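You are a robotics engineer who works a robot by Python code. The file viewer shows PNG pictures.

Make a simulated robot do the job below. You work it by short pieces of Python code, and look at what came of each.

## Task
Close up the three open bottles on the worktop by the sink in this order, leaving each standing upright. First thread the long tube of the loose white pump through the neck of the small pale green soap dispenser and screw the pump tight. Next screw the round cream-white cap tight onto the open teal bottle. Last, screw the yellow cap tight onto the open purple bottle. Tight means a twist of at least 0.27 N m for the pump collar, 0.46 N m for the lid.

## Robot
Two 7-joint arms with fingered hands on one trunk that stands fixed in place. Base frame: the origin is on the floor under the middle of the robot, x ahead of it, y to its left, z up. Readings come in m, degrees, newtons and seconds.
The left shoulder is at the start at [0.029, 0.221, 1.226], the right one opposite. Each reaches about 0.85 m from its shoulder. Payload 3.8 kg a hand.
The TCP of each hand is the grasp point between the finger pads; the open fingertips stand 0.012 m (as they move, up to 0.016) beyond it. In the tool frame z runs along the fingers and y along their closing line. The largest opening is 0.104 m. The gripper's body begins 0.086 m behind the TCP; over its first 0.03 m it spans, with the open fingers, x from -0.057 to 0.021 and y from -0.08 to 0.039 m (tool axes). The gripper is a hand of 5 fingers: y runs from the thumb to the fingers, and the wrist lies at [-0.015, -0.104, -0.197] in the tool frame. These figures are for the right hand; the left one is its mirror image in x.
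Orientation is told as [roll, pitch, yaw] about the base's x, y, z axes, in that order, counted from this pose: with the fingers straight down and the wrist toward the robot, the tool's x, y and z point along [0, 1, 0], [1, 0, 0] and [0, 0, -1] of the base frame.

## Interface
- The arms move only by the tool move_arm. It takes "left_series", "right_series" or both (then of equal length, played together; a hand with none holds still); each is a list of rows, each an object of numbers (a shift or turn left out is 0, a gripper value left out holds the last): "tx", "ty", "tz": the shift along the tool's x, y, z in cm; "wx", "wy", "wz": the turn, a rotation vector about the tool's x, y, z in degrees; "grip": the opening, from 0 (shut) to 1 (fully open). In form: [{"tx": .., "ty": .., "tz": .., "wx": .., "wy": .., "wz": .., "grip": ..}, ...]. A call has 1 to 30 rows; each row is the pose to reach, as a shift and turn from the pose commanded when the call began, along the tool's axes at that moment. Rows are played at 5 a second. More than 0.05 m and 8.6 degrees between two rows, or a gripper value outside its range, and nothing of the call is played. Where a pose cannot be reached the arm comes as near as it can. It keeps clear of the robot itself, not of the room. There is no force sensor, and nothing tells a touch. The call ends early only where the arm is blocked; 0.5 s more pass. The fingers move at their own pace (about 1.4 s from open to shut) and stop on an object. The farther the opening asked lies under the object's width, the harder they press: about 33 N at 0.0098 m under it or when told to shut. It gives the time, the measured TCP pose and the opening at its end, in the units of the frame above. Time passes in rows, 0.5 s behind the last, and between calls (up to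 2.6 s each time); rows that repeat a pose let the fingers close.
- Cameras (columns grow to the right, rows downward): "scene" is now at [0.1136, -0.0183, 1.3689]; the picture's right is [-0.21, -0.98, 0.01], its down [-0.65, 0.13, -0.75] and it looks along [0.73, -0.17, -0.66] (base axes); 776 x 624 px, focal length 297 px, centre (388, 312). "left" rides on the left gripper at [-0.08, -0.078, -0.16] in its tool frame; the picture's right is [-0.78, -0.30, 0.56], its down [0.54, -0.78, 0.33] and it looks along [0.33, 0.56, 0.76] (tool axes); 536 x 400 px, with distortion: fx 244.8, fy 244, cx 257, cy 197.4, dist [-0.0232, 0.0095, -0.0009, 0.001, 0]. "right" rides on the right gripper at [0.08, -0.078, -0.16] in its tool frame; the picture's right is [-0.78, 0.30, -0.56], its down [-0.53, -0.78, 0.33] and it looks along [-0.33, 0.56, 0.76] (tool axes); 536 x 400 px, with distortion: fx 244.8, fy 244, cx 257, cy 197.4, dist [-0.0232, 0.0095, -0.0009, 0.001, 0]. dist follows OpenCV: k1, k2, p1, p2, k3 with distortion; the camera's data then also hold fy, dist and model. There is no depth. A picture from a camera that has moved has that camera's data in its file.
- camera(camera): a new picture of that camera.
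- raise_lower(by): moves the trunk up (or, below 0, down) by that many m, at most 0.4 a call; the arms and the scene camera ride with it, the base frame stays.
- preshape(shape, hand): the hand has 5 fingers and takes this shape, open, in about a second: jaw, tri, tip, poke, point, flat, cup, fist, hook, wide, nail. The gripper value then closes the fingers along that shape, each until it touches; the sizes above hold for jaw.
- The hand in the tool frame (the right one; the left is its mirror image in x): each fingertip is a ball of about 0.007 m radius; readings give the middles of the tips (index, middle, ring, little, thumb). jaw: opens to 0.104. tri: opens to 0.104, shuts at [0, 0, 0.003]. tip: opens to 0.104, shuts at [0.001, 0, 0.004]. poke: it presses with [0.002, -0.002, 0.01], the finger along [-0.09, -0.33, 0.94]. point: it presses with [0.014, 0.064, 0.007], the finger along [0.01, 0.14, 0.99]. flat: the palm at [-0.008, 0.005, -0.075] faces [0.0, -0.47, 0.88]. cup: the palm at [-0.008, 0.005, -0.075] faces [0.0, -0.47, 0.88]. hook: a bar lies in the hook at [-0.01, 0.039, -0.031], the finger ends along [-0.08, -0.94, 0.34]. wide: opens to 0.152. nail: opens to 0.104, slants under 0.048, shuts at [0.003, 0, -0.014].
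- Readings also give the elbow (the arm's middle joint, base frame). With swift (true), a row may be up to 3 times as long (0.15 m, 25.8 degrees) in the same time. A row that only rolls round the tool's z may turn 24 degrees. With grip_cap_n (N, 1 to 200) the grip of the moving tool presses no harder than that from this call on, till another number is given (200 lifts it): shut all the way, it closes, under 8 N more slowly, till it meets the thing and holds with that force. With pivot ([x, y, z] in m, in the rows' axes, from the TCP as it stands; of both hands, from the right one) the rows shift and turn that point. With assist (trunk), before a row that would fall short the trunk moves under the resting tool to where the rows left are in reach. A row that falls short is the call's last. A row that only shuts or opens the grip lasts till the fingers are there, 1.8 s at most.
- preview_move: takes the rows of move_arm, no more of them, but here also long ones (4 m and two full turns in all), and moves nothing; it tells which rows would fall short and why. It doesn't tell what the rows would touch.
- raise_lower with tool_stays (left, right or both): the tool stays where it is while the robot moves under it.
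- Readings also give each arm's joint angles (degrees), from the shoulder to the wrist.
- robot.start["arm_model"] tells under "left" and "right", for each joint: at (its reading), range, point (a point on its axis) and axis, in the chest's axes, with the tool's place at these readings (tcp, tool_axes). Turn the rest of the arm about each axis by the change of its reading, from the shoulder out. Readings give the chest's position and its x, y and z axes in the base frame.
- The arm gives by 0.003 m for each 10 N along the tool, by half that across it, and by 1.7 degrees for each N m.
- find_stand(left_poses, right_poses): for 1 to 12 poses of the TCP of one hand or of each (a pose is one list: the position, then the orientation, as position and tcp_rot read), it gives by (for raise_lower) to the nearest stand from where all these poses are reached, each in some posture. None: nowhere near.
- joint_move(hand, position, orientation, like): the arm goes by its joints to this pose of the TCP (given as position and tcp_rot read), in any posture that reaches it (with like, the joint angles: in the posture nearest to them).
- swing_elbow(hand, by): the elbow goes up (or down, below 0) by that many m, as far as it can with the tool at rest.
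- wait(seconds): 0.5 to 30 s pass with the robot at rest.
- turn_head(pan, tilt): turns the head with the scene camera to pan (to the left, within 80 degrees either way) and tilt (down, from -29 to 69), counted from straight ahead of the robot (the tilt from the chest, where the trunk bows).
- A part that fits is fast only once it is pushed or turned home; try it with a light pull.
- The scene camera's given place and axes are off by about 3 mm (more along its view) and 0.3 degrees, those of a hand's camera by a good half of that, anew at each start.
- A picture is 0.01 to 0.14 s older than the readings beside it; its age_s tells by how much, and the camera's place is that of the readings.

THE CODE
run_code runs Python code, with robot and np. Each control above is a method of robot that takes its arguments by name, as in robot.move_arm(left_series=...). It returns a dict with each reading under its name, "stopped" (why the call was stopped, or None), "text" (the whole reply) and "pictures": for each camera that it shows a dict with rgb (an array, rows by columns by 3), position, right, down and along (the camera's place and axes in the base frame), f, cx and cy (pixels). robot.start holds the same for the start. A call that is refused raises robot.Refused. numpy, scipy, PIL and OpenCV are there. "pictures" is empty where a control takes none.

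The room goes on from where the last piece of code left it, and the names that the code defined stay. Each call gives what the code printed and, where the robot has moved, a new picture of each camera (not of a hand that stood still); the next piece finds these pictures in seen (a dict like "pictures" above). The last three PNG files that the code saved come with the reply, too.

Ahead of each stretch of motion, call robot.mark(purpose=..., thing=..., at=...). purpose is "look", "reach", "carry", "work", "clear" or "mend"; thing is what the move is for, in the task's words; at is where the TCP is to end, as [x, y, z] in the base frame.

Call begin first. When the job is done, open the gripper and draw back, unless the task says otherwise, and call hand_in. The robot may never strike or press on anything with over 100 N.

Request:
begin()

```text
The code runs in /workdir/runs/start0.
time: 0.0
left_position: [0.5301, 0.1435, 1.3573]
left_tcp_rot: [0.0, 0.0, 0.0]
left_opening: 0.1032
left_shape: jaw
left_fingertips: [[-0.0064, 0.0577, 0.0027], [0.0118, 0.0589, 0.0036], [0.0276, 0.0597, -0.0002], [0.0428, 0.057, -0.019], [-0.0005, -0.0588, 0.002]]
left_joint angles: [105.0, 24.1, -44.5, 78.2, 56.9, -115.2, 36.9]
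left_elbow: [0.2929, 0.3174, 1.3045]
right_position: [0.3538, -0.245, 1.328]
right_tcp_rot: [0.1, 0.0, 0.0]
right_opening: 0.1038
right_shape: jaw
right_fingertips: [[0.0056, 0.0587, 0.0031], [-0.0111, 0.059, 0.0034], [-0.0289, 0.0591, -0.0003], [-0.043, 0.057, -0.0187], [-0.0001, -0.0589, 0.0019]]
right_joint angles: [19.5, 126.4, 28.6, 117.6, -58.5, 77.3, -140.2]
right_elbow: [0.003, -0.4487, 1.4106]
trunk travel left (down, up): [-0.3, 0.156]
chest position: [-0.01, -0.0007, 1.2288]
chest axes: [[0.9978, -0.0004, -0.066], [0.0004, 1.0, 0.0], [0.066, -0.0001, 0.9978]]
head pan, tilt: [-12.1, 37.4]
at 0 s; pictures: scene, right, left
```

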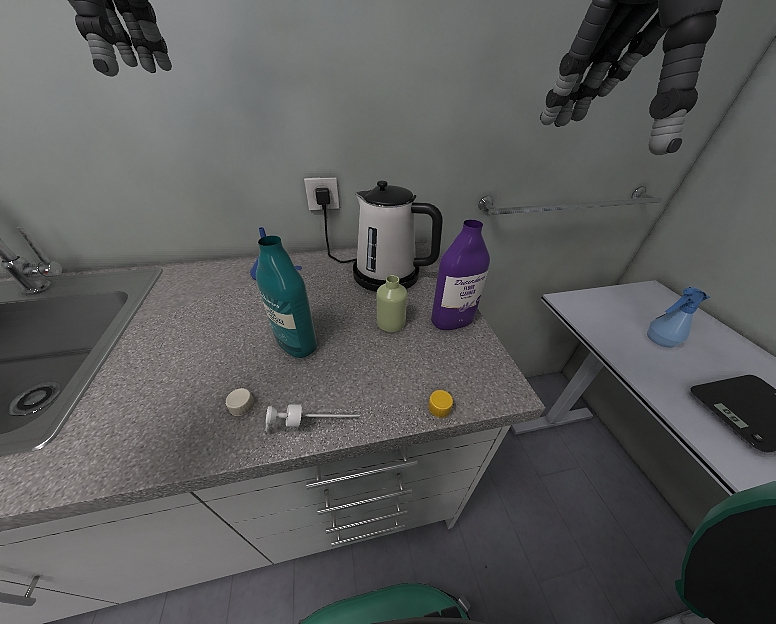

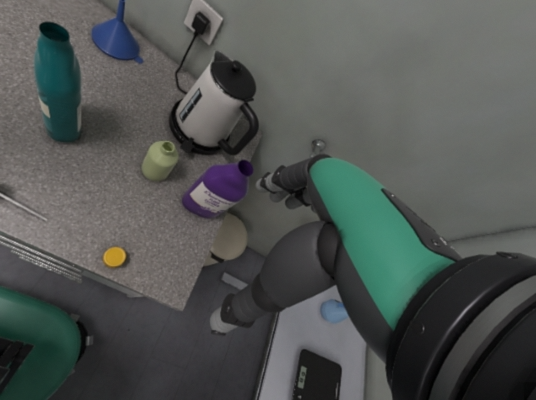

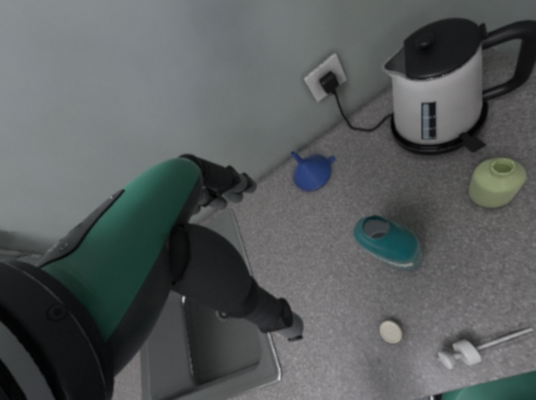

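```python
import json, os
s=robot.start
for k,v in s.items():
    if k=='pictures':
        for c,p in v.items():
            print(c,{kk:(vv if kk!='rgb' else vv.shape) for kk,vv in p.items()})
    elif k!='text': print(k,v)
print(os.getcwd(), os.listdir('.'))
print([m for m in dir(robot) if not m.startswith('_')])
```

```text
stopped None
time 0.0
left_position [0.5301, 0.1435, 1.3573]
left_tcp_rot [0.0, 0.0, 0.0]
left_opening 0.1032
left_shape jaw
left_fingertips [[-0.0064, 0.0577, 0.0027], [0.0118, 0.0589, 0.0036], [0.0276, 0.0597, -0.0002], [0.0428, 0.057, -0.019], [-0.0005, -0.0588, 0.002]]
left_joint angles [105.0, 24.1, -44.5, 78.2, 56.9, -115.2, 36.9]
left_elbow [0.2929, 0.3174, 1.3045]
right_position [0.3538, -0.245, 1.328]
right_tcp_rot [0.1, 0.0, 0.0]
right_opening 0.1038
right_shape jaw
right_fingertips [[0.0056, 0.0587, 0.0031], [-0.0111, 0.059, 0.0034], [-0.0289, 0.0591, -0.0003], [-0.043, 0.057, -0.0187], [-0.0001, -0.0589, 0.0019]]
right_joint angles [19.5, 126.4, 28.6, 117.6, -58.5, 77.3, -140.2]
right_elbow [0.003, -0.4487, 1.4106]
trunk travel left (down, up) [-0.3, 0.156]
chest position [-0.01, -0.0007, 1.2288]
chest axes [[0.9978, -0.0004, -0.066], [0.0004, 1.0, 0.0], [0.066, -0.0001, 0.9978]]
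head pan, tilt [-12.1, 37.4]
scene {'position': array([ 0.1136, -0.0183,  1.3689]), 'right': array([-0.2098, -0.9776,  0.0138]), 'down': array([-0.6455,  0.1279, -0.753 ]), 'along': array([ 0.7344, -0.1669, -0.6579]), 'f': 296.8, 'cx': 388.0, 'cy': 312.0, 'age_s': 0.125, 'rgb': (624, 776, 3)}
right {'position': array([ 0.2756, -0.1668,  1.4885]), 'right': array([ 0.2961, -0.7767,  0.5559]), 'down': array([-0.7779, -0.5338, -0.3316]), 'along': array([ 0.5543, -0.3342, -0.7623]), 'f': 244.8, 'cx': 257.0, 'cy': 197.4, 'fy': 244.0, 'dist': array([-0.0232,  0.0095, -0.0009,  0.001 ,  0.    ]), 'model': 'radial', 'age_s': 0.116, 'rgb': (400, 536, 3)}
left {'position': array([0.4526, 0.0627, 1.5172]), 'right': array([-0.2959, -0.7766, -0.5561]), 'down': array([-0.7776,  0.5341, -0.332 ]), 'along': array([ 0.5549,  0.3342, -0.7619]), 'f': 244.8, 'cx': 257.0, 'cy': 197.4, 'fy': 244.0, 'dist': array([-0.0232,  0.0095, -0.0009,  0.001 ,  0.    ]), 'model': 'radial', 'age_s': 0.125, 'rgb': (400, 536, 3)}
arm_model {'left': {'at': [104.99, 24.06, -44.54, 78.18, 56.91, -115.17, 36.93], 'range': [[-66.0, 170.0], [-23.0, 147.0], [-147.0, 147.0], [2.0, 144.0], [-164.0, 164.0], [-115.0, 115.0], [-172.0, 172.0]], 'point': [[0.0398, 0.1521, 0.0002], [0.0398, 0.2211, 0.0002], [0.117, 0.2569, 0.0209], [0.3, 0.3213, 0.0918], [0.3534, 0.2799, 0.1774], [0.4137, 0.1587, 0.3547], [0.4496, 0.1587, 0.313]], 'axis': [[0.0, -1.0, 0.0], [-0.2589, 0.0, 0.9659], [-0.882, -0.4077, -0.2363], [0.4622, -0.6508, -0.6023], [-0.2704, 0.5434, -0.7947], [-0.4552, -0.7995, -0.3919], [-0.6528, 0.0004, 0.7575]], 'slides': [False, False, False, False, False, False, False], 'tcp': [0.5308, 0.1436, 0.1647], 'tool_axes': [[0.0, 1.0, -0.0005], [0.9979, 0.0, 0.0655], [0.0655, -0.0005, -0.9979]]}, 'right': {'at': [19.54, 126.35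, 28.61, 117.59, -58.5, 77.35, -140.2], 'range': [[-66.0, 170.0], [-23.0, 147.0], [-147.0, 147.0], [2.0, 144.0], [-164.0, 164.0], [-115.0, 115.0], [-172.0, 172.0]], 'point': [[0.0398, -0.152, 0.0003], [0.0398, -0.2211, 0.0003], [0.0224, -0.2916, 0.0492], [0.0025, -0.4478, 0.1828], [0.0814, -0.3995, 0.2404], [0.2399, -0.2602, 0.3127], [0.2758, -0.2602, 0.271]], 'axis': [[0.0, -1.0, 0.0], [-0.9423, 0.0, -0.3347], [-0.1984, -0.8054, 0.5586], [-0.6879, 0.5204, 0.5059], [0.7106, 0.6246, 0.3238], [-0.4852, 0.7684, -0.4173], [0.6527, 0.0008, -0.7576]], 'slides': [False, False, False, False, False, False, False], 'tcp': [0.357, -0.245, 0.1227], 'tool_axes': [[-0.0004, 1.0, 0.0006], [0.9979, 0.0004, 0.0654], [0.0654, 0.0007, -0.9979]]}}
/workdir/runs/start0 ['now.json', '.link', '.new', '.mark', '.shown', 'printed.txt', 'pics']
['Refused', 'start']
at 0 s; pictures: none, as the robot has not moved
```

```python
import cv2
from PIL import Image, ImageDraw
from scipy.spatial.transform import Rotation as Rot
from scipy.optimize import least_squares
np.set_printoptions(precision=4, suppress=True, linewidth=150)
P0=robot.start['pictures']
def crop(p,box,scale,name,grid=True,pts=None):
    im=Image.fromarray(p['rgb']).crop(box).resize((int((box[2]-box[0])*scale),int((box[3]-box[1])*scale)),Image.BICUBIC)
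    d=ImageDraw.Draw(im)
    if grid:
        st=10 if scale>=5 else 20
        for x in range((box[0]//st+1)*st,box[2],st):
            X=(x-box[0]+0.5)*scale; d.line([X,0,X,8],fill=(255,255,0)); d.text((X+2,8),str(x),fill=(255,255,0))
        for y in range((box[1]//st+1)*st,box[3],st):
            Y=(y-box[1]+0.5)*scale; d.line([0,Y,8,Y],fill=(255,255,0)); d.text((10,Y-5),str(y),fill=(255,255,0))
    if pts is not None:
        for q in pts:
            X=(q[0]-box[0]+0.5)*scale;Y=(q[1]-box[1]+0.5)*scale
            d.ellipse([X-1.5,Y-1.5,X+1.5,Y+1.5],fill=(255,0,0))
    if name: im.save(name)
    return im
def KD(p):
    K=np.array([[p['f'],0,p['cx']],[0,p.get('fy',p['f']),p['cy']],[0,0,1.]])
    return K,np.array(p.get('dist',np.zeros(5)),float)
def ray(p,u,v):
    K,D=KD(p)
    x,y=cv2.undistortPoints(np.array([[[u,v]]],float),K,D)[0,0]
    d=p['right']*x+p['down']*y+p['along']
    return np.array(p['position']),d/np.linalg.norm(d)
def proj(p,X):
    X=np.atleast_2d(np.array(X,float))-p['position']
    c=np.stack([X@p['right'],X@p['down'],X@p['along']],1)
    K,D=KD(p)
    return cv2.projectPoints(c,np.zeros(3),np.zeros(3),K,D)[0][:,0]
def tri(obs):
    A=np.zeros((3,3));b=np.zeros(3)
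    for p,u,v in obs:
        o,d=ray(p,u,v);M=np.eye(3)-np.outer(d,d);A+=M;b+=M@o
    X=np.linalg.solve(A,b)
    return X,[proj(p,X)[0]-[u,v] for p,u,v in obs]
def onz(p,u,v,z):
    o,d=ray(p,u,v);return o+d*(z-o[2])/d[2]
crop(P0['scene'],(210,370,470,450),5,'a.png')
crop(P0['scene'],(230,200,510,370),4.5,'b.png')
crop(P0['left'],(340,140,536,390),4,'c.png')
```

```text
at 0 s; pictures: a.png, b.png, c.png
```

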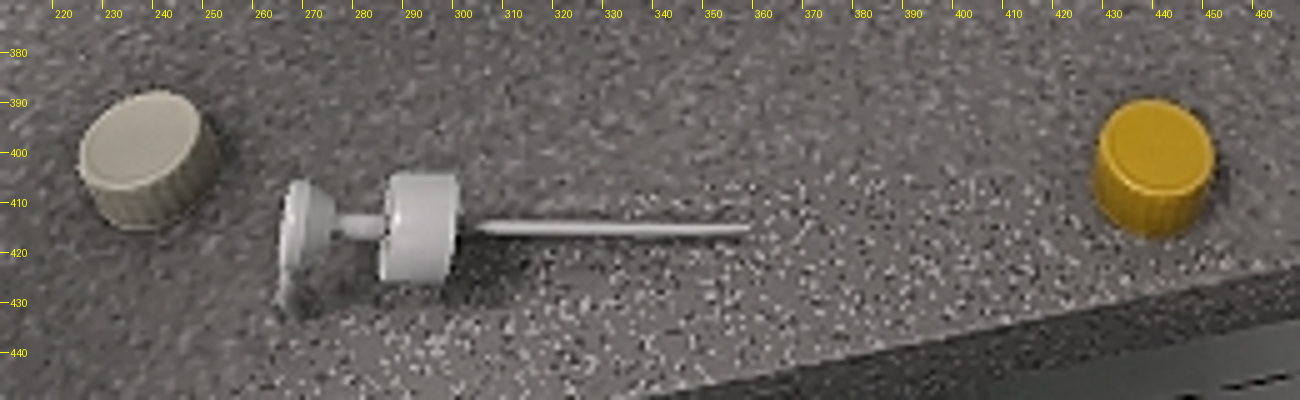

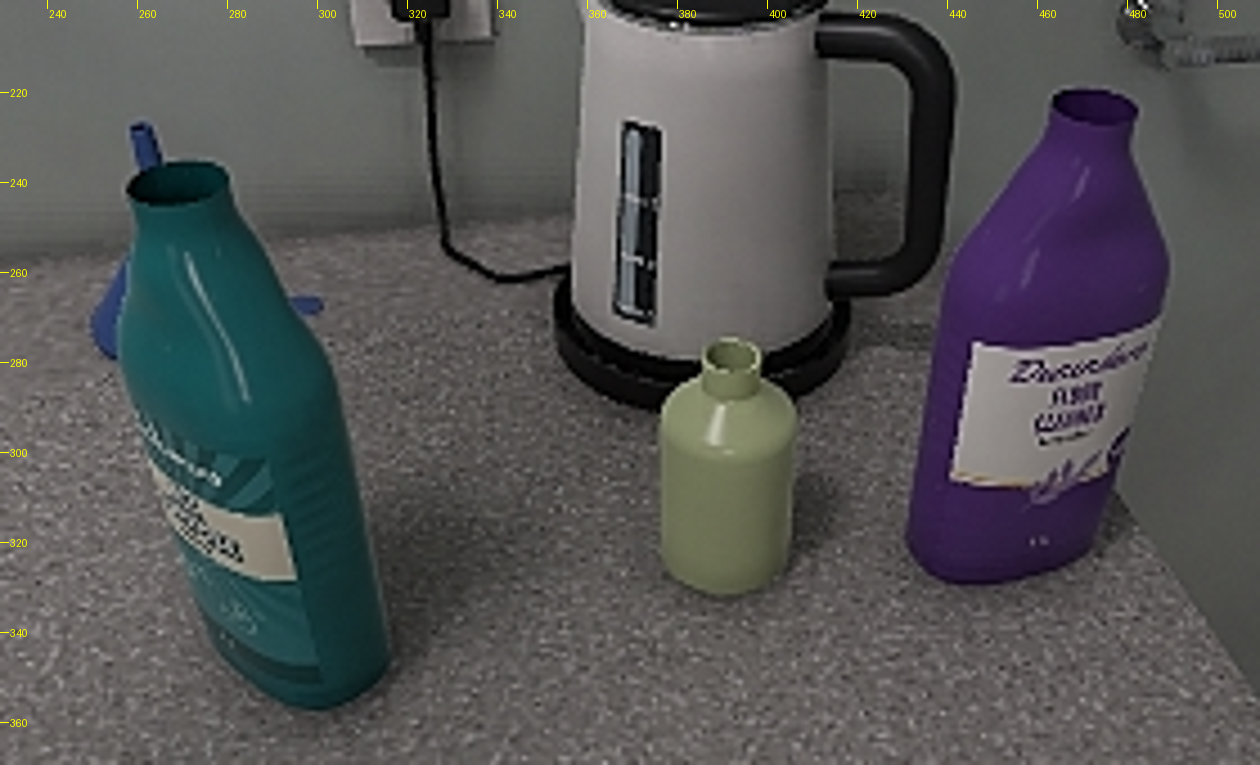

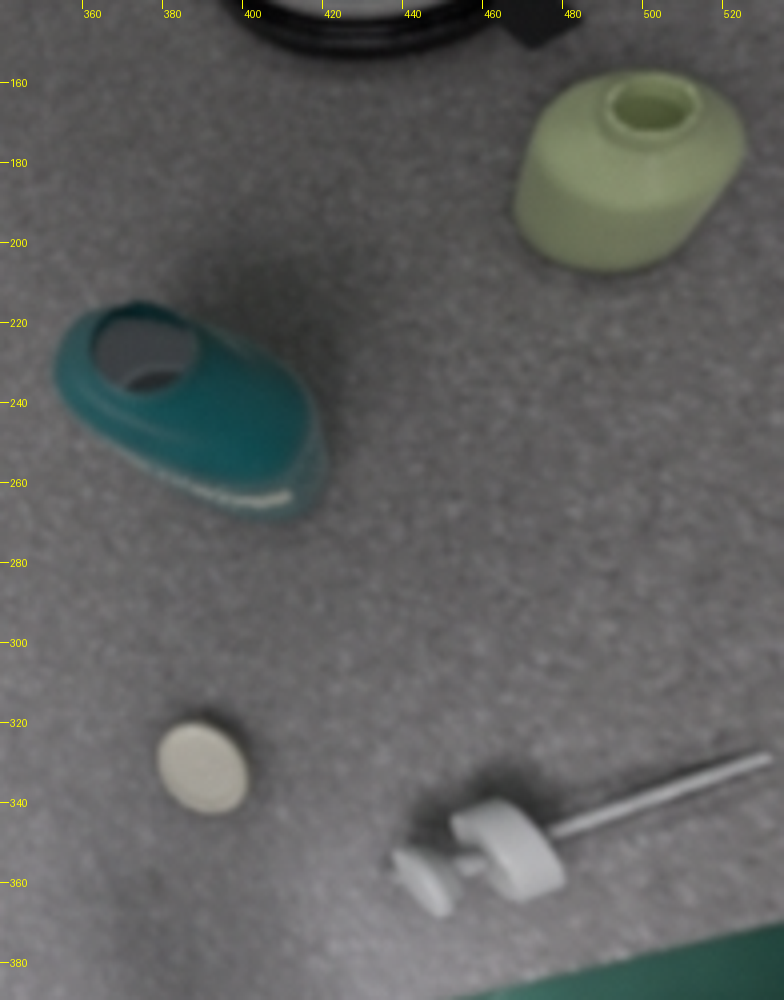

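```python
crop(P0['right'],(0,0,140,230),5,'a.png')
crop(P0['right'],(90,120,280,320),5,'b.png')
crop(P0['scene'],(255,395,325,440),16,'c.png')
```

```text
at 0 s; pictures: a.png, b.png, c.png
```

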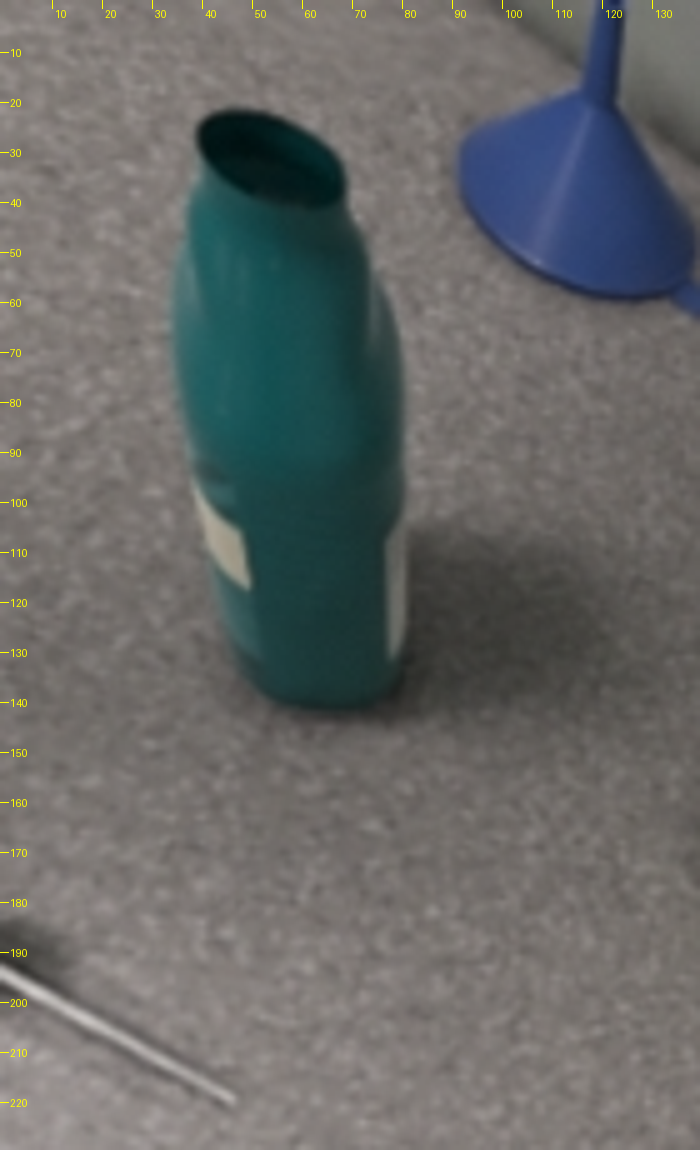

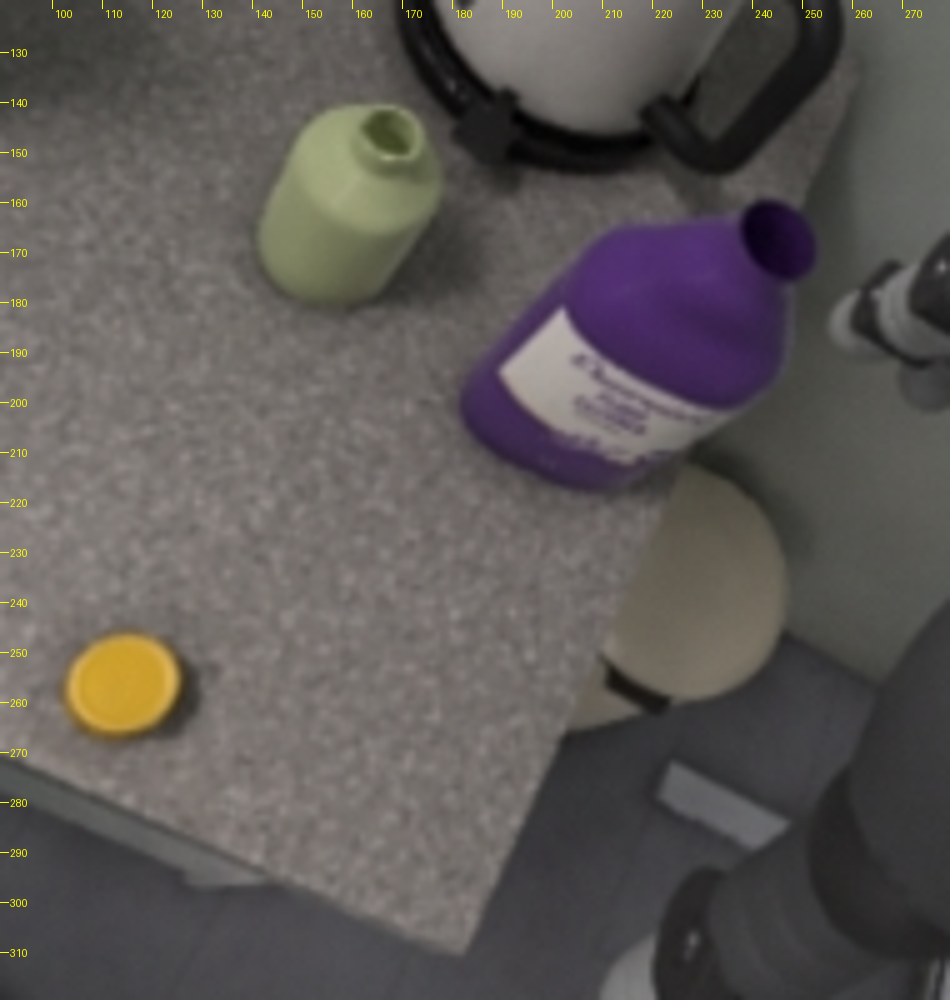

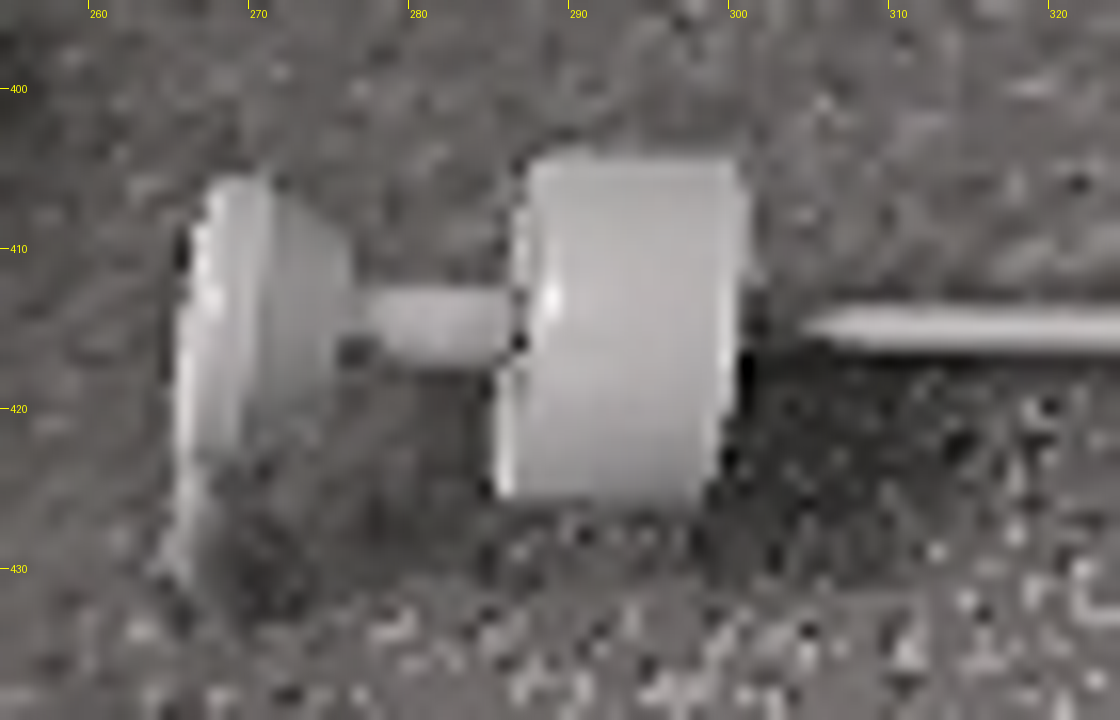

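```python
S,R_,L_=P0['scene'],P0['right'],P0['left']
feat={
'green':[(S,391.8,278.4),(R_,167,146.2),(L_,502.2,165.4)],
'teal':[(S,269,240.2),(R_,53.8,31),(L_,375.6,226)],
'purple':[(S,472.6,223.2),(R_,245,167.4)],
'ycap':[(S,440.8,398.8),(R_,114.2,256.4)],
'ccap':[(S,237.6,397.4),(L_,390,331.4)],
'tubetip':[(S,359.4,415.2),(R_,46.4,219.6),(L_,532,328.6)],
'collar':[(S,293.6,415),(L_,466,352)],
'head':[(S,268.5,415),(L_,445,360)],
'corner':[(S,545,408),(R_,182.4,310)],
}
for k,o in feat.items():
    X,e=tri(o);print(k,X,np.round(e,1).tolist())
```

```text
green [ 0.5871 -0.1337  1.0318] [[0.6, 0.1], [0.4, -0.6], [-0.5, 1.0]]
teal [0.5633 0.0699 1.1464] [[1.0, 0.2], [-0.8, -0.7], [-0.4, 0.0]]
purple [ 0.5684 -0.2725  1.144 ] [[0.3, 0.1], [-0.1, -0.3]]
ycap [ 0.3659 -0.1696  0.9336] [[0.4, 0.2], [-0.1, -0.3]]
ccap [0.434  0.1589 0.9381] [[0.9, -0.3], [-0.6, 0.5]]
tubetip [ 0.3748 -0.034   0.9157] [[1.1, -0.4], [-0.8, 0.1], [-1.2, -0.2]]
collar [0.3743 0.066  0.9519] [[0.5, -0.2], [-0.4, 0.3]]
head [0.3739 0.0993 0.9645] [[0.7, -0.2], [-0.5, 0.4]]
corner [ 0.3296 -0.352   0.9039] [[-0.4, -0.1], [0.1, 0.3]]
at 0 s; pictures: none, as the robot has not moved
```

```python
def ortho(p,z,x0,x1,y0,y1,res=0.001):
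    xs=np.arange(x1,x0,-res);ys=np.arange(y1,y0,-res)
    X,Y=np.meshgrid(xs,ys,indexing='ij')
    uv=proj(p,np.stack([X.ravel(),Y.ravel(),np.full(X.size,z)],1)).reshape(X.shape+(2,)).astype(np.float32)
    return cv2.remap(p['rgb'],uv[...,0],uv[...,1],cv2.INTER_CUBIC)
def hp(im):
    g=im.astype(np.float32).mean(2);return cv2.GaussianBlur(g,(0,0),2)-cv2.GaussianBlur(g,(0,0),7)
for name,(a,b,box) in {'SR':(S,R_,(0.42,0.53,-0.28,-0.03)),'SL':(S,L_,(0.42,0.53,-0.07,0.02)),'RL':(R_,L_,(0.42,0.53,-0.07,0.02)),'SL2':(S,L_,(0.47,0.62,0.16,0.3))}.items():
    out=[]
    for z in [0.90,0.91,0.92]:
        A=hp(ortho(a,z,*box));B=hp(ortho(b,z,box[0]-0.02,box[1]+0.02,box[2]-0.02,box[3]+0.02))
        m=cv2.matchTemplate(B,A,cv2.TM_CCOEFF_NORMED);_,mx,_,loc=cv2.minMaxLoc(m)
        out.append((z,round(mx,2),loc[1]-20,loc[0]-20))
    print(name,out)
ims=[ortho(p,0.91,0.28,0.95,-0.42,0.35,0.0015) for p in (S,R_,L_)]
im=Image.fromarray(np.hstack(ims));d=ImageDraw.Draw(im)
W=ims[0].shape[1]
for k in range(3):
    for x in np.arange(0.3,0.95,0.1):
        for y in np.arange(-0.4,0.35,0.1):
            X=k*W+(0.35-y)/0.0015;Y=(0.95-x)/0.0015
            d.ellipse([X-1,Y-1,X+1,Y+1],fill=(255,255,0))
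            if abs(x-0.3)<1e-6: d.text((X,Y),'%.1f'%y,fill=(255,255,0))
            if abs(y-0.3)<1e-6: d.text((X,Y-10),'%.1f'%x,fill=(255,255,0))
im.save('a.png')
```

```text
SR [(0.9, 0.89, 4, -2), (0.91, 0.9, 0, 2), (0.92, 0.88, -5, 5)]
SL [(0.9, 0.71, 9, 4), (0.91, 0.82, 2, 3), (0.92, 0.87, -6, 2)]
RL [(0.9, 0.83, 5, 4), (0.91, 0.91, 2, 1), (0.92, 0.94, -1, -3)]
SL2 [(0.9, 0.63, 11, 7), (0.91, 0.74, 3, 5), (0.92, 0.86, -5, 2)]
at 0 s; pictures: a.png
```

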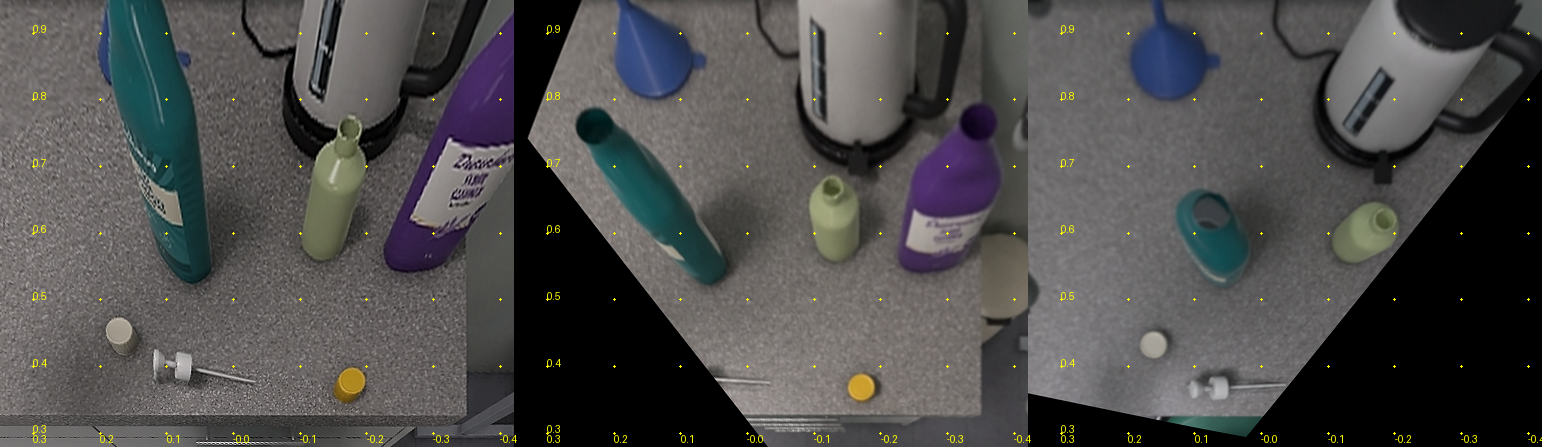

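```python
AM=robot.start['arm_model']
R0=np.array([[0,1,0],[1,0,0],[0,0,-1.]]).T
def rpy2R(r): return Rot.from_euler('xyz',r,degrees=True).as_matrix()@R0
def R2rpy(R): return Rot.from_matrix(R@R0.T).as_euler('xyz',degrees=True)
def rv(v): return Rot.from_rotvec(np.radians(v)).as_matrix()
def rodr(a,t):
    K=np.array([[0,-a[2],a[1]],[a[2],0,-a[0]],[-a[1],a[0],0]]);return np.eye(3)+np.sin(t)*K+(1-np.cos(t))*K@K
AX={h:np.array(AM[h]['axis'])/np.linalg.norm(AM[h]['axis'],axis=1)[:,None] for h in AM}
def fk(h,q,chest,full=False):
    m=AM[h];R=np.eye(3);t=np.zeros(3);pts=[];axs=[]
    for i in range(7):
        p=np.array(m['point'][i]);a=AX[h][i]
        pts.append(R@p+t);axs.append(R@a)
        Ri=rodr(a,np.radians(q[i]-m['at'][i]));t=t+R@(p-Ri@p);R=R@Ri
    cp,cR=chest
    P=cp+cR@(R@np.array(m['tcp'])+t);RR=cR@R@np.array(m['tool_axes']).T
    if full: return P,RR,cp+np.array(pts)@cR.T,np.array(axs)@cR.T
    return P,RR
def chest_of(r): return np.array(r['chest position']),np.array(r['chest axes']).T
CH0=chest_of(robot.start)
for h in ('left','right'):
    P,RR,pts,axs=fk(h,robot.start[h+'_joint angles'],CH0,True);print(P,R2rpy(RR),pts[3], RR.T@(pts[5]-P), RR.T@axs[6])
    print(np.linalg.norm(pts[3]-pts[1]),np.linalg.norm(pts[5]-pts[3]),[round(np.linalg.norm((lambda o:o[5]-o[1])(fk(h,[0,0,0,e,0,0,0],CH0,True)[2])),3) for e in (2,10,20,30,45)])
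for nm,c in [('green',[0.587,-0.134,1.03]),('teal',[0.563,0.07,1.145]),('purple',[0.568,-0.2725,1.145])]:
    for h in ('left','right'):
        o=[]
        for yaw in range(-180,180,30):
            r=robot.find_stand(**{h+'_poses':[c+[0,0,yaw]]})
            o.append((yaw,r.get('by')))
        print(nm,h,o)
print(r['text'])
```

```text
[0.5304 0.1431 1.3584] [-0.026   0.0082 -0.008 ] [0.2954 0.3207 1.3006] [ 0.015  -0.1044 -0.1973] [-0.     -0.6018 -0.7987]
0.293479606313965 0.3293720920987195 [np.float64(0.621), np.float64(0.623), np.float64(0.621), np.float64(0.614), np.float64(0.596)]
[ 0.3544 -0.2457  1.3274] [0.0126 0.0495 0.0041] [ 0.0045 -0.4484  1.4112] [-0.0151 -0.1044 -0.1973] [0.0001 0.6018 0.7987]
0.2934197579687299 0.3292719612758525 [np.float64(0.621), np.float64(0.623), np.float64(0.621), np.float64(0.614), np.float64(0.595)]
green left [(-180, None), (-150, None), (-120, None), (-90, None), (-60, -0.1), (-30, -0.1), (0, -0.1), (30, None), (60, None), (90, None), (120, None), (150, None)]
green right [(-180, None), (-150, None), (-120, None), (-90, -0.1), (-60, -0.1), (-30, 0.0), (0, 0.0), (30, 0.0), (60, -0.1), (90, -0.1), (120, None), (150, None)]
teal left [(-180, None), (-150, None), (-120, None), (-90, 0.0), (-60, 0.0), (-30, 0.0), (0, 0.0), (30, 0.0), (60, 0.0), (90, 0.0), (120, None), (150, None)]
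teal right [(-180, None), (-150, None), (-120, None), (-90, None), (-60, None), (-30, 0.1), (0, 0.0), (30, 0.0), (60, 0.0), (90, 0.0), (120, None), (150, None)]
purple left [(-180, None), (-150, None), (-120, None), (-90, None), (-60, None), (-30, None), (0, None), (30, None), (60, None), (90, None), (120, None), (150, None)]
purple right [(-180, None), (-150, None), (-120, 0.0), (-90, 0.0), (-60, 0.0), (-30, 0.0), (0, 0.0), (30, 0.0), (60, 0.0), (90, 0.0), (120, None), (150, None)]
by: None
at 0 s; pictures: scene
```

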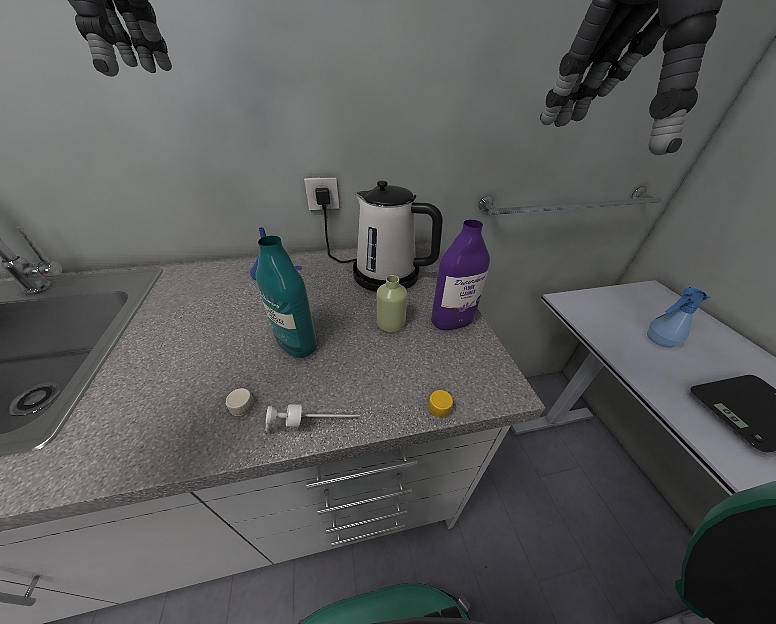

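```python
import copy
ZT=0.912
CAL={c:np.zeros(6) for c in ('scene','left','right')}
def tag(pics):
    out={}
    for c,p in pics.items():
        q=dict(p);q['cam']=c;out[c]=q
    return out
def cal(p,c6=None):
    c6=CAL[p['cam']] if c6 is None else c6
    R=np.stack([p['right'],p['down'],p['along']],1)
    U,_,Vt=np.linalg.svd(R);R=U@Vt
    q=dict(p);q['position']=np.array(p['position'])+R@c6[:3]
    R=R@Rot.from_rotvec(c6[3:]).as_matrix()
    q['right'],q['down'],q['along']=R.T
    return q
V=[tag(P0)]
def plane_matches(a,b,cells,half=0.018,srch=0.009,th=0.8):
    ca,cb=cal(a),cal(b);out=[]
    for x,y in cells:
        ok=True
        for c in (ca,cb):
            cs=np.array([[x+i*(half+srch),y+j*(half+srch),ZT] for i in(-1,1) for j in(-1,1)])
            if ((cs-c['position'])@c['along']).min()<0.05: ok=False;break
            uv=proj(c,cs);H,W=c['rgb'].shape[:2]
            if uv.min()<2 or uv[:,0].max()>W-3 or uv[:,1].max()>H-3: ok=False
        if not ok: continue
        A=ortho(ca,ZT,x-half+1e-6,x+half,y-half+1e-6,y+half);B=ortho(cb,ZT,x-half-srch+1e-6,x+half+srch,y-half-srch+1e-6,y+half+srch)
        bad=False
        for I in (A,B):
            g=cv2.GaussianBlur(I.astype(np.float32),(0,0),3)
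            if np.ptp(g.mean(2))>45 or np.abs(g[...,0]-g[...,1]).max()>16 or np.abs(g[...,2]-g[...,1]).max()>16: bad=True
        if bad: continue
        m=cv2.matchTemplate(hp(B),hp(A),cv2.TM_CCOEFF_NORMED);_,mx,_,(j,i)=cv2.minMaxLoc(m)
        if mx<th or min(i,j)==0 or i==m.shape[0]-1 or j==m.shape[1]-1: continue
        di=0.5*(m[i-1,j]-m[i+1,j])/(m[i-1,j]-2*m[i,j]+m[i+1,j]);dj=0.5*(m[i,j-1]-m[i,j+1])/(m[i,j-1]-2*m[i,j]+m[i,j+1])
        n=round(srch/0.001)
        out.append((a,proj(ca,[x,y,ZT])[0],b,proj(cb,[x-(i+di-n)*0.001,y-(j+dj-n)*0.001,ZT])[0]))
    return out
cells=[(x,y) for x in np.arange(0.36,0.85,0.035) for y in np.arange(-0.32,0.32,0.035)]
MATCH=[]
for a,b in (('scene','right'),('scene','left'),('right','left')):
    m=plane_matches(V[0][a],V[0][b],cells,th=0.72);print(a,b,len(m));MATCH+=m
def rays(p,uv):
    K,D=KD(p);xy=cv2.undistortPoints(np.array(uv,float).reshape(-1,1,2),K,D)[:,0]
    d=xy[:,:1]*p['right']+xy[:,1:]*p['down']+p['along'];return d/np.linalg.norm(d,axis=1)[:,None]
def onzs(p,uv,z):
    d=rays(p,uv);return p['position']+d*((z-p['position'][2])/d[:,2])[:,None]
def bundle(MATCH,verbose=True):
    global ZT
    groups={}
    for a,ua,b,ub in MATCH: groups.setdefault((id(a),id(b)),[a,b,[],[]]);g=groups[(id(a),id(b))];g[2].append(ua);g[3].append(ub)
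    views={}
    for g in groups.values():
        for p in g[:2]: views[id(p)]=p
    ids=list(views);cams=['scene','left','right']
    sig={'scene':np.array([.003,.003,.005]+[np.radians(.3)]*3),'left':np.array([.0017,.0017,.003]+[np.radians(.2)]*3)};sig['right']=sig['left']
    sv=np.array([.0005]*3+[np.radians(.07)]*3)
    def res(x):
        z=x[0];C={c:x[1+6*i:7+6*i]*sig[c] for i,c in enumerate(cams)}
        cv={k:cal(views[k],C[views[k]['cam']]+x[19+6*i:25+6*i]*sv) for i,k in enumerate(ids)}
        r=[x[1:]]
        for (ia,ib),g in groups.items():
            r.append(((onzs(cv[ia],g[2],z)-onzs(cv[ib],g[3],z))[:,:2]/0.0008).ravel())
        return np.concatenate(r)
    x0=np.zeros(19+6*len(ids));x0[0]=ZT
    s=least_squares(res,x0,loss='soft_l1',x_scale=np.r_[0.002,np.ones(len(x0)-1)])
    ZT=s.x[0]
    for i,c in enumerate(cams): CAL[c]=s.x[1+6*i:7+6*i]*sig[c]
    cov=np.linalg.inv(s.jac.T@s.jac)
    if verbose:
        print('ZT',ZT,'+-',cov[0,0]**.5,'rms mm',0.8*np.sqrt(np.mean(s.fun[len(x0)-1:]**2)))
        for c in cams: print(c,CAL[c][:3]*1000,np.degrees(CAL[c][3:]))
bundle(MATCH)
S,R_,L_=[cal(V[0][c]) for c in ('scene','right','left')]
mp={id(P0['scene']):S,id(P0['right']):R_,id(P0['left']):L_}
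for k,o in feat.items():
    X,e=tri([(mp[id(p)],u,v) for p,u,v in o]);print(k,X,np.round(e,1).tolist())
```

```text
scene right 63
scene left 83
right left 45
ZT 0.9150708926302977 +- 0.005686083087751518 rms mm 0.23690545038741956
scene [-1.3494  1.6018  0.7856] [ 0.3016  0.259  -0.1957]
left [ 1.14   -0.1204  0.1937] [-0.0397 -0.0798  0.0465]
right [ 0.346  -0.8067 -2.8956] [-0.0168  0.0025 -0.0711]
green [ 0.5859 -0.1331  1.0341] [[-0.0, 0.2], [0.6, -0.4], [0.1, 0.8]]
teal [0.5621 0.0699 1.1478] [[0.2, -0.3], [0.2, 0.4], [-0.4, 0.3]]
purple [ 0.5669 -0.2716  1.1468] [[0.1, 0.0], [-0.0, -0.1]]
ycap [ 0.3639 -0.169   0.9398] [[0.2, 0.1], [-0.1, -0.2]]
ccap [0.4341 0.1576 0.9382] [[0.1, -0.0], [-0.0, 0.0]]
tubetip [ 0.3744 -0.0341  0.9181] [[0.1, -0.1], [0.1, -0.0], [-0.1, 0.1]]
collar [0.3746 0.0651 0.9524] [[-0.2, 0.1], [0.1, -0.1]]
head [0.3742 0.0983 0.9647] [[-0.1, 0.0], [0.0, -0.0]]
corner [ 0.3282 -0.35    0.9108] [[-0.3, -0.1], [0.1, 0.2]]
at 0 s; pictures: none, as the robot has not moved
```

```python
from scipy.ndimage import map_coordinates
from scipy.spatial import ConvexHull
def unit(v): v=np.array(v,float);return v/np.linalg.norm(v)
def circ(c,a,r,n=48):
    a=unit(a);u=unit(np.cross(a,[1,0.01,0.02]));w=np.cross(a,u);t=np.linspace(0,2*np.pi,n,endpoint=False)
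    return np.array(c)+r*(np.cos(t)[:,None]*u+np.sin(t)[:,None]*w)
def support(p,pts,dirs):
    uv=proj(p,pts);s=uv@dirs.T;return s.max(0),uv[s.argmax(0)]
def hull_samples(p,pts,step=1.5):
    uv=proj(p,pts);h=uv[ConvexHull(uv).vertices];h=np.vstack([h,h[:1]])
    seg=np.diff(h,axis=0);L=np.linalg.norm(seg,axis=1);cs=np.r_[0,np.cumsum(L)]
    t=np.arange(0,cs[-1],step);i=np.clip(np.searchsorted(cs,t,side='right')-1,0,len(L)-1)
    q=h[i]+seg[i]*((t-cs[i])/L[i])[:,None];n=np.stack([seg[i,1],-seg[i,0]],1)/L[i][:,None]
    return q,n
def snap(p,q,n,rng=2.5,chan=None):
    im=p['rgb'].astype(np.float32)
    im=im if chan is None else chan(im)[...,None]
    ts=np.arange(-rng-0.6,rng+0.61,0.2);xy=q[:,None]+n[:,None]*ts[None,:,None]
    v=np.stack([map_coordinates(im[...,k],[xy[...,1],xy[...,0]],order=1,mode='nearest') for k in range(im.shape[2])],-1)
    g=v[:,6:]-v[:,:-6];g=np.linalg.norm(g,axis=2) if chan is None else np.maximum(-g[...,0],0)
    t=ts[3:-3];i=g.argmax(1);w=np.maximum(g-0.6*g.max(1,keepdims=True),0)*(np.abs(t[None]-t[i][:,None])<1.3)
    return (w*t).sum(1)/np.maximum(w.sum(1),1e-9),g.max(1)
def fit_hull(fn,x0,views,prior=None,rng=2.5,it=5,thr=8,chan=None,keep=None,verbose=True):
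    # fn(x) -> list of point clouds (each convex part)
    x=np.array(x0,float)
    for k in range(it):
        obs=[]
        for vi,p in enumerate(views):
            for j,pts in enumerate(fn(x)):
                q,n=hull_samples(p,pts);H,W=p['rgb'].shape[:2]
                t,g=snap(p,q,n,rng if k<it-2 else 1.5,chan)
                m=(g>thr)&(q[:,0]>2)&(q[:,0]<W-3)&(q[:,1]>2)&(q[:,1]<H-3)
                if keep: m&=keep(vi,j,q,n)
                if m.any(): obs.append((p,j,(q+n*t[:,None])[m],n[m]))
        def res(y):
            parts=fn(y);r=[(support(p,parts[j],n)[0]-(e*n).sum(1))/0.4 for p,j,e,n in obs]
            if prior is not None: r.append((y-np.array(x0))/np.array(prior))
            return np.concatenate(r)
        s=least_squares(res,x,loss='cauchy',x_scale=np.array(prior) if prior is not None else 0.001,diff_step=None);x=s.x
    if verbose: print('fit',x,'med px %.2f'%(0.4*np.median(np.abs(s.fun))),'n',len(s.fun))
    return x
def overlay(p,parts,pad=10,size=400,extra=None):
    uv=proj(p,np.vstack(parts));c=(uv.max(0)+uv.min(0))/2;h=int(np.ptp(uv,axis=0).max()/2+pad)
    box=(int(c[0])-h,int(c[1])-h,int(c[0])+h,int(c[1])+h)
    pts=np.vstack([hull_samples(p,P,max(1.,h/15))[0] for P in parts])
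    return crop(p,box,size/(2*h)+1e-6,None,True,pts)
def sheet(ims,name,cols=4):
    w=max(i.width for i in ims);h=max(i.height for i in ims);rows=(len(ims)+cols-1)//cols
    o=Image.new('RGB',(w*min(cols,len(ims)),h*rows))
    for k,i in enumerate(ims): o.paste(i,((k%cols)*w,(k//cols)*h))
    o.save(name)
Z=np.array([0,0,1.])
def cyl(c,a,r,h0,h1): a=unit(a);return np.vstack([circ(np.array(c)+a*h0,a,r),circ(np.array(c)+a*h1,a,r)])
capf=lambda x:[cyl([x[0],x[1],ZT],Z,x[2],0,x[3])]
ims=[]
yc=fit_hull(capf,[0.364,-0.169,0.0195,0.025],[S,R_],[.005,.005,.005,.01],chan=lambda I:I[...,0]-I[...,2]);ims+=[overlay(p,capf(yc),size=300) for p in (S,R_)]
cc=fit_hull(capf,[0.434,0.1576,0.0195,0.024],[S,L_],[.005,.005,.005,.01],chan=lambda I:I[...,0]);ims+=[overlay(p,capf(cc),size=300) for p in (S,L_)]
ringf=lambda x:[circ(x[:3],Z,x[3])]
tn=fit_hull(ringf,[0.5621,0.0699,1.1478,0.018],[S,R_,L_],[.005]*4,thr=5);ims+=[overlay(p,ringf(tn),size=300) for p in (S,R_,L_)]
pn=fit_hull(ringf,[0.5669,-0.2716,1.1468,0.017],[S,R_],[.005]*4,thr=5);ims+=[overlay(p,ringf(pn),size=300) for p in (S,R_)]
gn=fit_hull(ringf,[0.5859,-0.1331,1.0341,0.011],[S,R_,L_],[.005]*4,chan=lambda I:-I[...,2],thr=5);ims+=[overlay(p,ringf(gn),size=300) for p in (S,R_,L_)]
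sheet(ims,'a.png')
```

```text
fit [ 0.3647 -0.1694  0.0187  0.0225] med px 0.13 n 105
fit [0.4338 0.1585 0.0185 0.0234] med px 0.21 n 104
fit [0.5634 0.0705 1.1467 0.0166] med px 0.13 n 144
fit [ 0.5676 -0.2724  1.1464  0.0166] med px 0.08 n 67
fit [ 0.5858 -0.1334  1.0339  0.0106] med px 0.14 n 77
at 0 s; pictures: a.png
```

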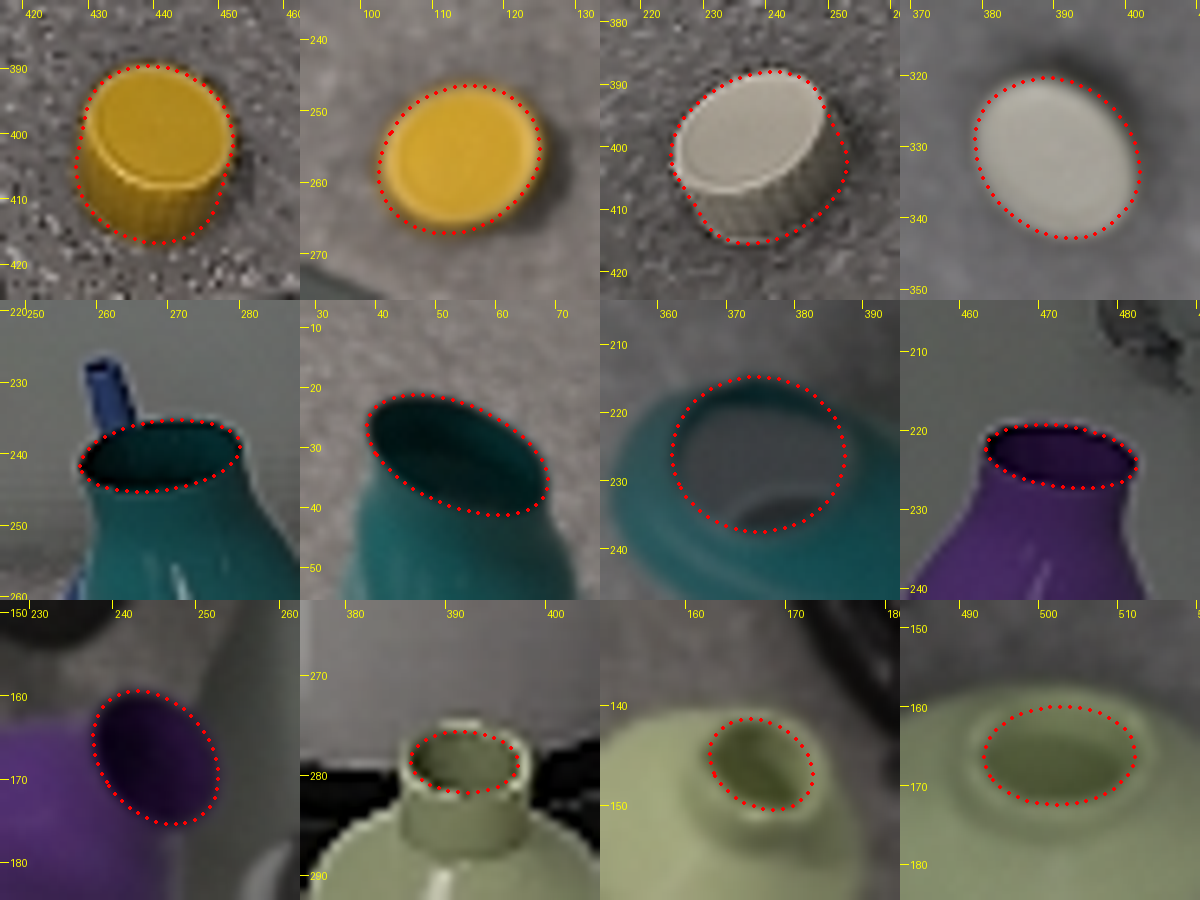

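```python
def pump_axis(x): return unit([x[3],np.cos(x[4]),np.sin(x[4])])
def pumpf(x):
    c=x[:3];a=pump_axis(x)
    return [cyl(c,a,x[5],-x[6],x[6]), cyl(c,a,x[7],-x[8],-0.03), np.vstack([cyl(c,a,x[9],x[10]-0.005,x[10]),circ(c+a*(x[10]-0.012),a,0.009)])]
x0=[0.3746,0.0651,0.9524,0,np.radians(19.5),0.017,0.01,0.0025,0.105,0.014,0.039]
pf=fit_hull(pumpf,x0,[S,L_,R_],[.004,.004,.004,.1,.1,.003,.003,.002,.005,.003,.004],chan=lambda I:I.mean(2),thr=12,rng=2)
print(np.degrees(pf[4]))
def obl(c,ang,a,b,z,n=48,e=2.6):
    t=np.linspace(0,2*np.pi,n,endpoint=False);x=a*np.sign(np.cos(t))*np.abs(np.cos(t))**(2/e);y=b*np.sign(np.sin(t))*np.abs(np.sin(t))**(2/e)
    return np.stack([c[0]+x*np.cos(ang)-y*np.sin(ang),c[1]+x*np.sin(ang)+y*np.cos(ang),np.full(n,z)],1)
botf=lambda x:[np.vstack([obl(x,x[2],x[3],x[4],ZT+0.003,e=x[6]),obl(x,x[2],x[3],x[4],ZT+x[5],e=x[6]),circ([x[0],x[1],1.1465],Z,0.0166)])]
low=lambda vi,j,q,n:np.ones(len(q),bool)
tb=fit_hull(botf,[0.5634,0.0705,np.radians(30),0.05,0.026,0.165,2.5],[S,R_,L_],[.002,.002,.3,.01,.01,.02,.5],chan=lambda I:I[...,1]-I[...,0],thr=4,rng=5,it=8)
pb=fit_hull(botf,[0.5676,-0.2724,np.radians(95),0.05,0.026,0.165,2.5],[S,R_],[.002,.002,.3,.01,.01,.02,.5],chan=lambda I:I[...,2]-I[...,1],thr=4,rng=5,it=8)
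print(np.degrees(tb[2]),np.degrees(pb[2]))
grf=lambda x:[cyl([x[0],x[1],ZT],Z,x[2],0.002,x[3])]
gb=fit_hull(grf,[0.5858,-0.1334,0.032,0.088],[S,R_,L_],[.002,.002,.005,.01],chan=lambda I:I[...,1]-I[...,2],thr=4)
sheet([overlay(p,pumpf(pf),size=600) for p in (S,L_)],'a.png')
sheet([overlay(p,botf(tb),size=330) for p in (S,R_,L_)]+[overlay(p,botf(pb),size=330) for p in (S,R_)]+[overlay(p,grf(gb),size=330) for p in (S,R_,L_)],'b.png')
```

```text
fit [0.3746 0.0651 0.9524 0.     0.3403 0.017  0.01   0.0025 0.105  0.014  0.039 ] med px 0.64 n 385
19.5
fit [0.5632 0.0708 0.6487 0.0474 0.0297 0.1519 2.6546] med px 0.40 n 498
fit [ 0.5679 -0.272   1.6651  0.0487  0.0287  0.1519  2.6698] med px 0.29 n 304
37.166857243007 95.40521729821819
fit [ 0.5864 -0.1336  0.0312  0.0862] med px 0.19 n 281
at 0 s; pictures: a.png, b.png
```

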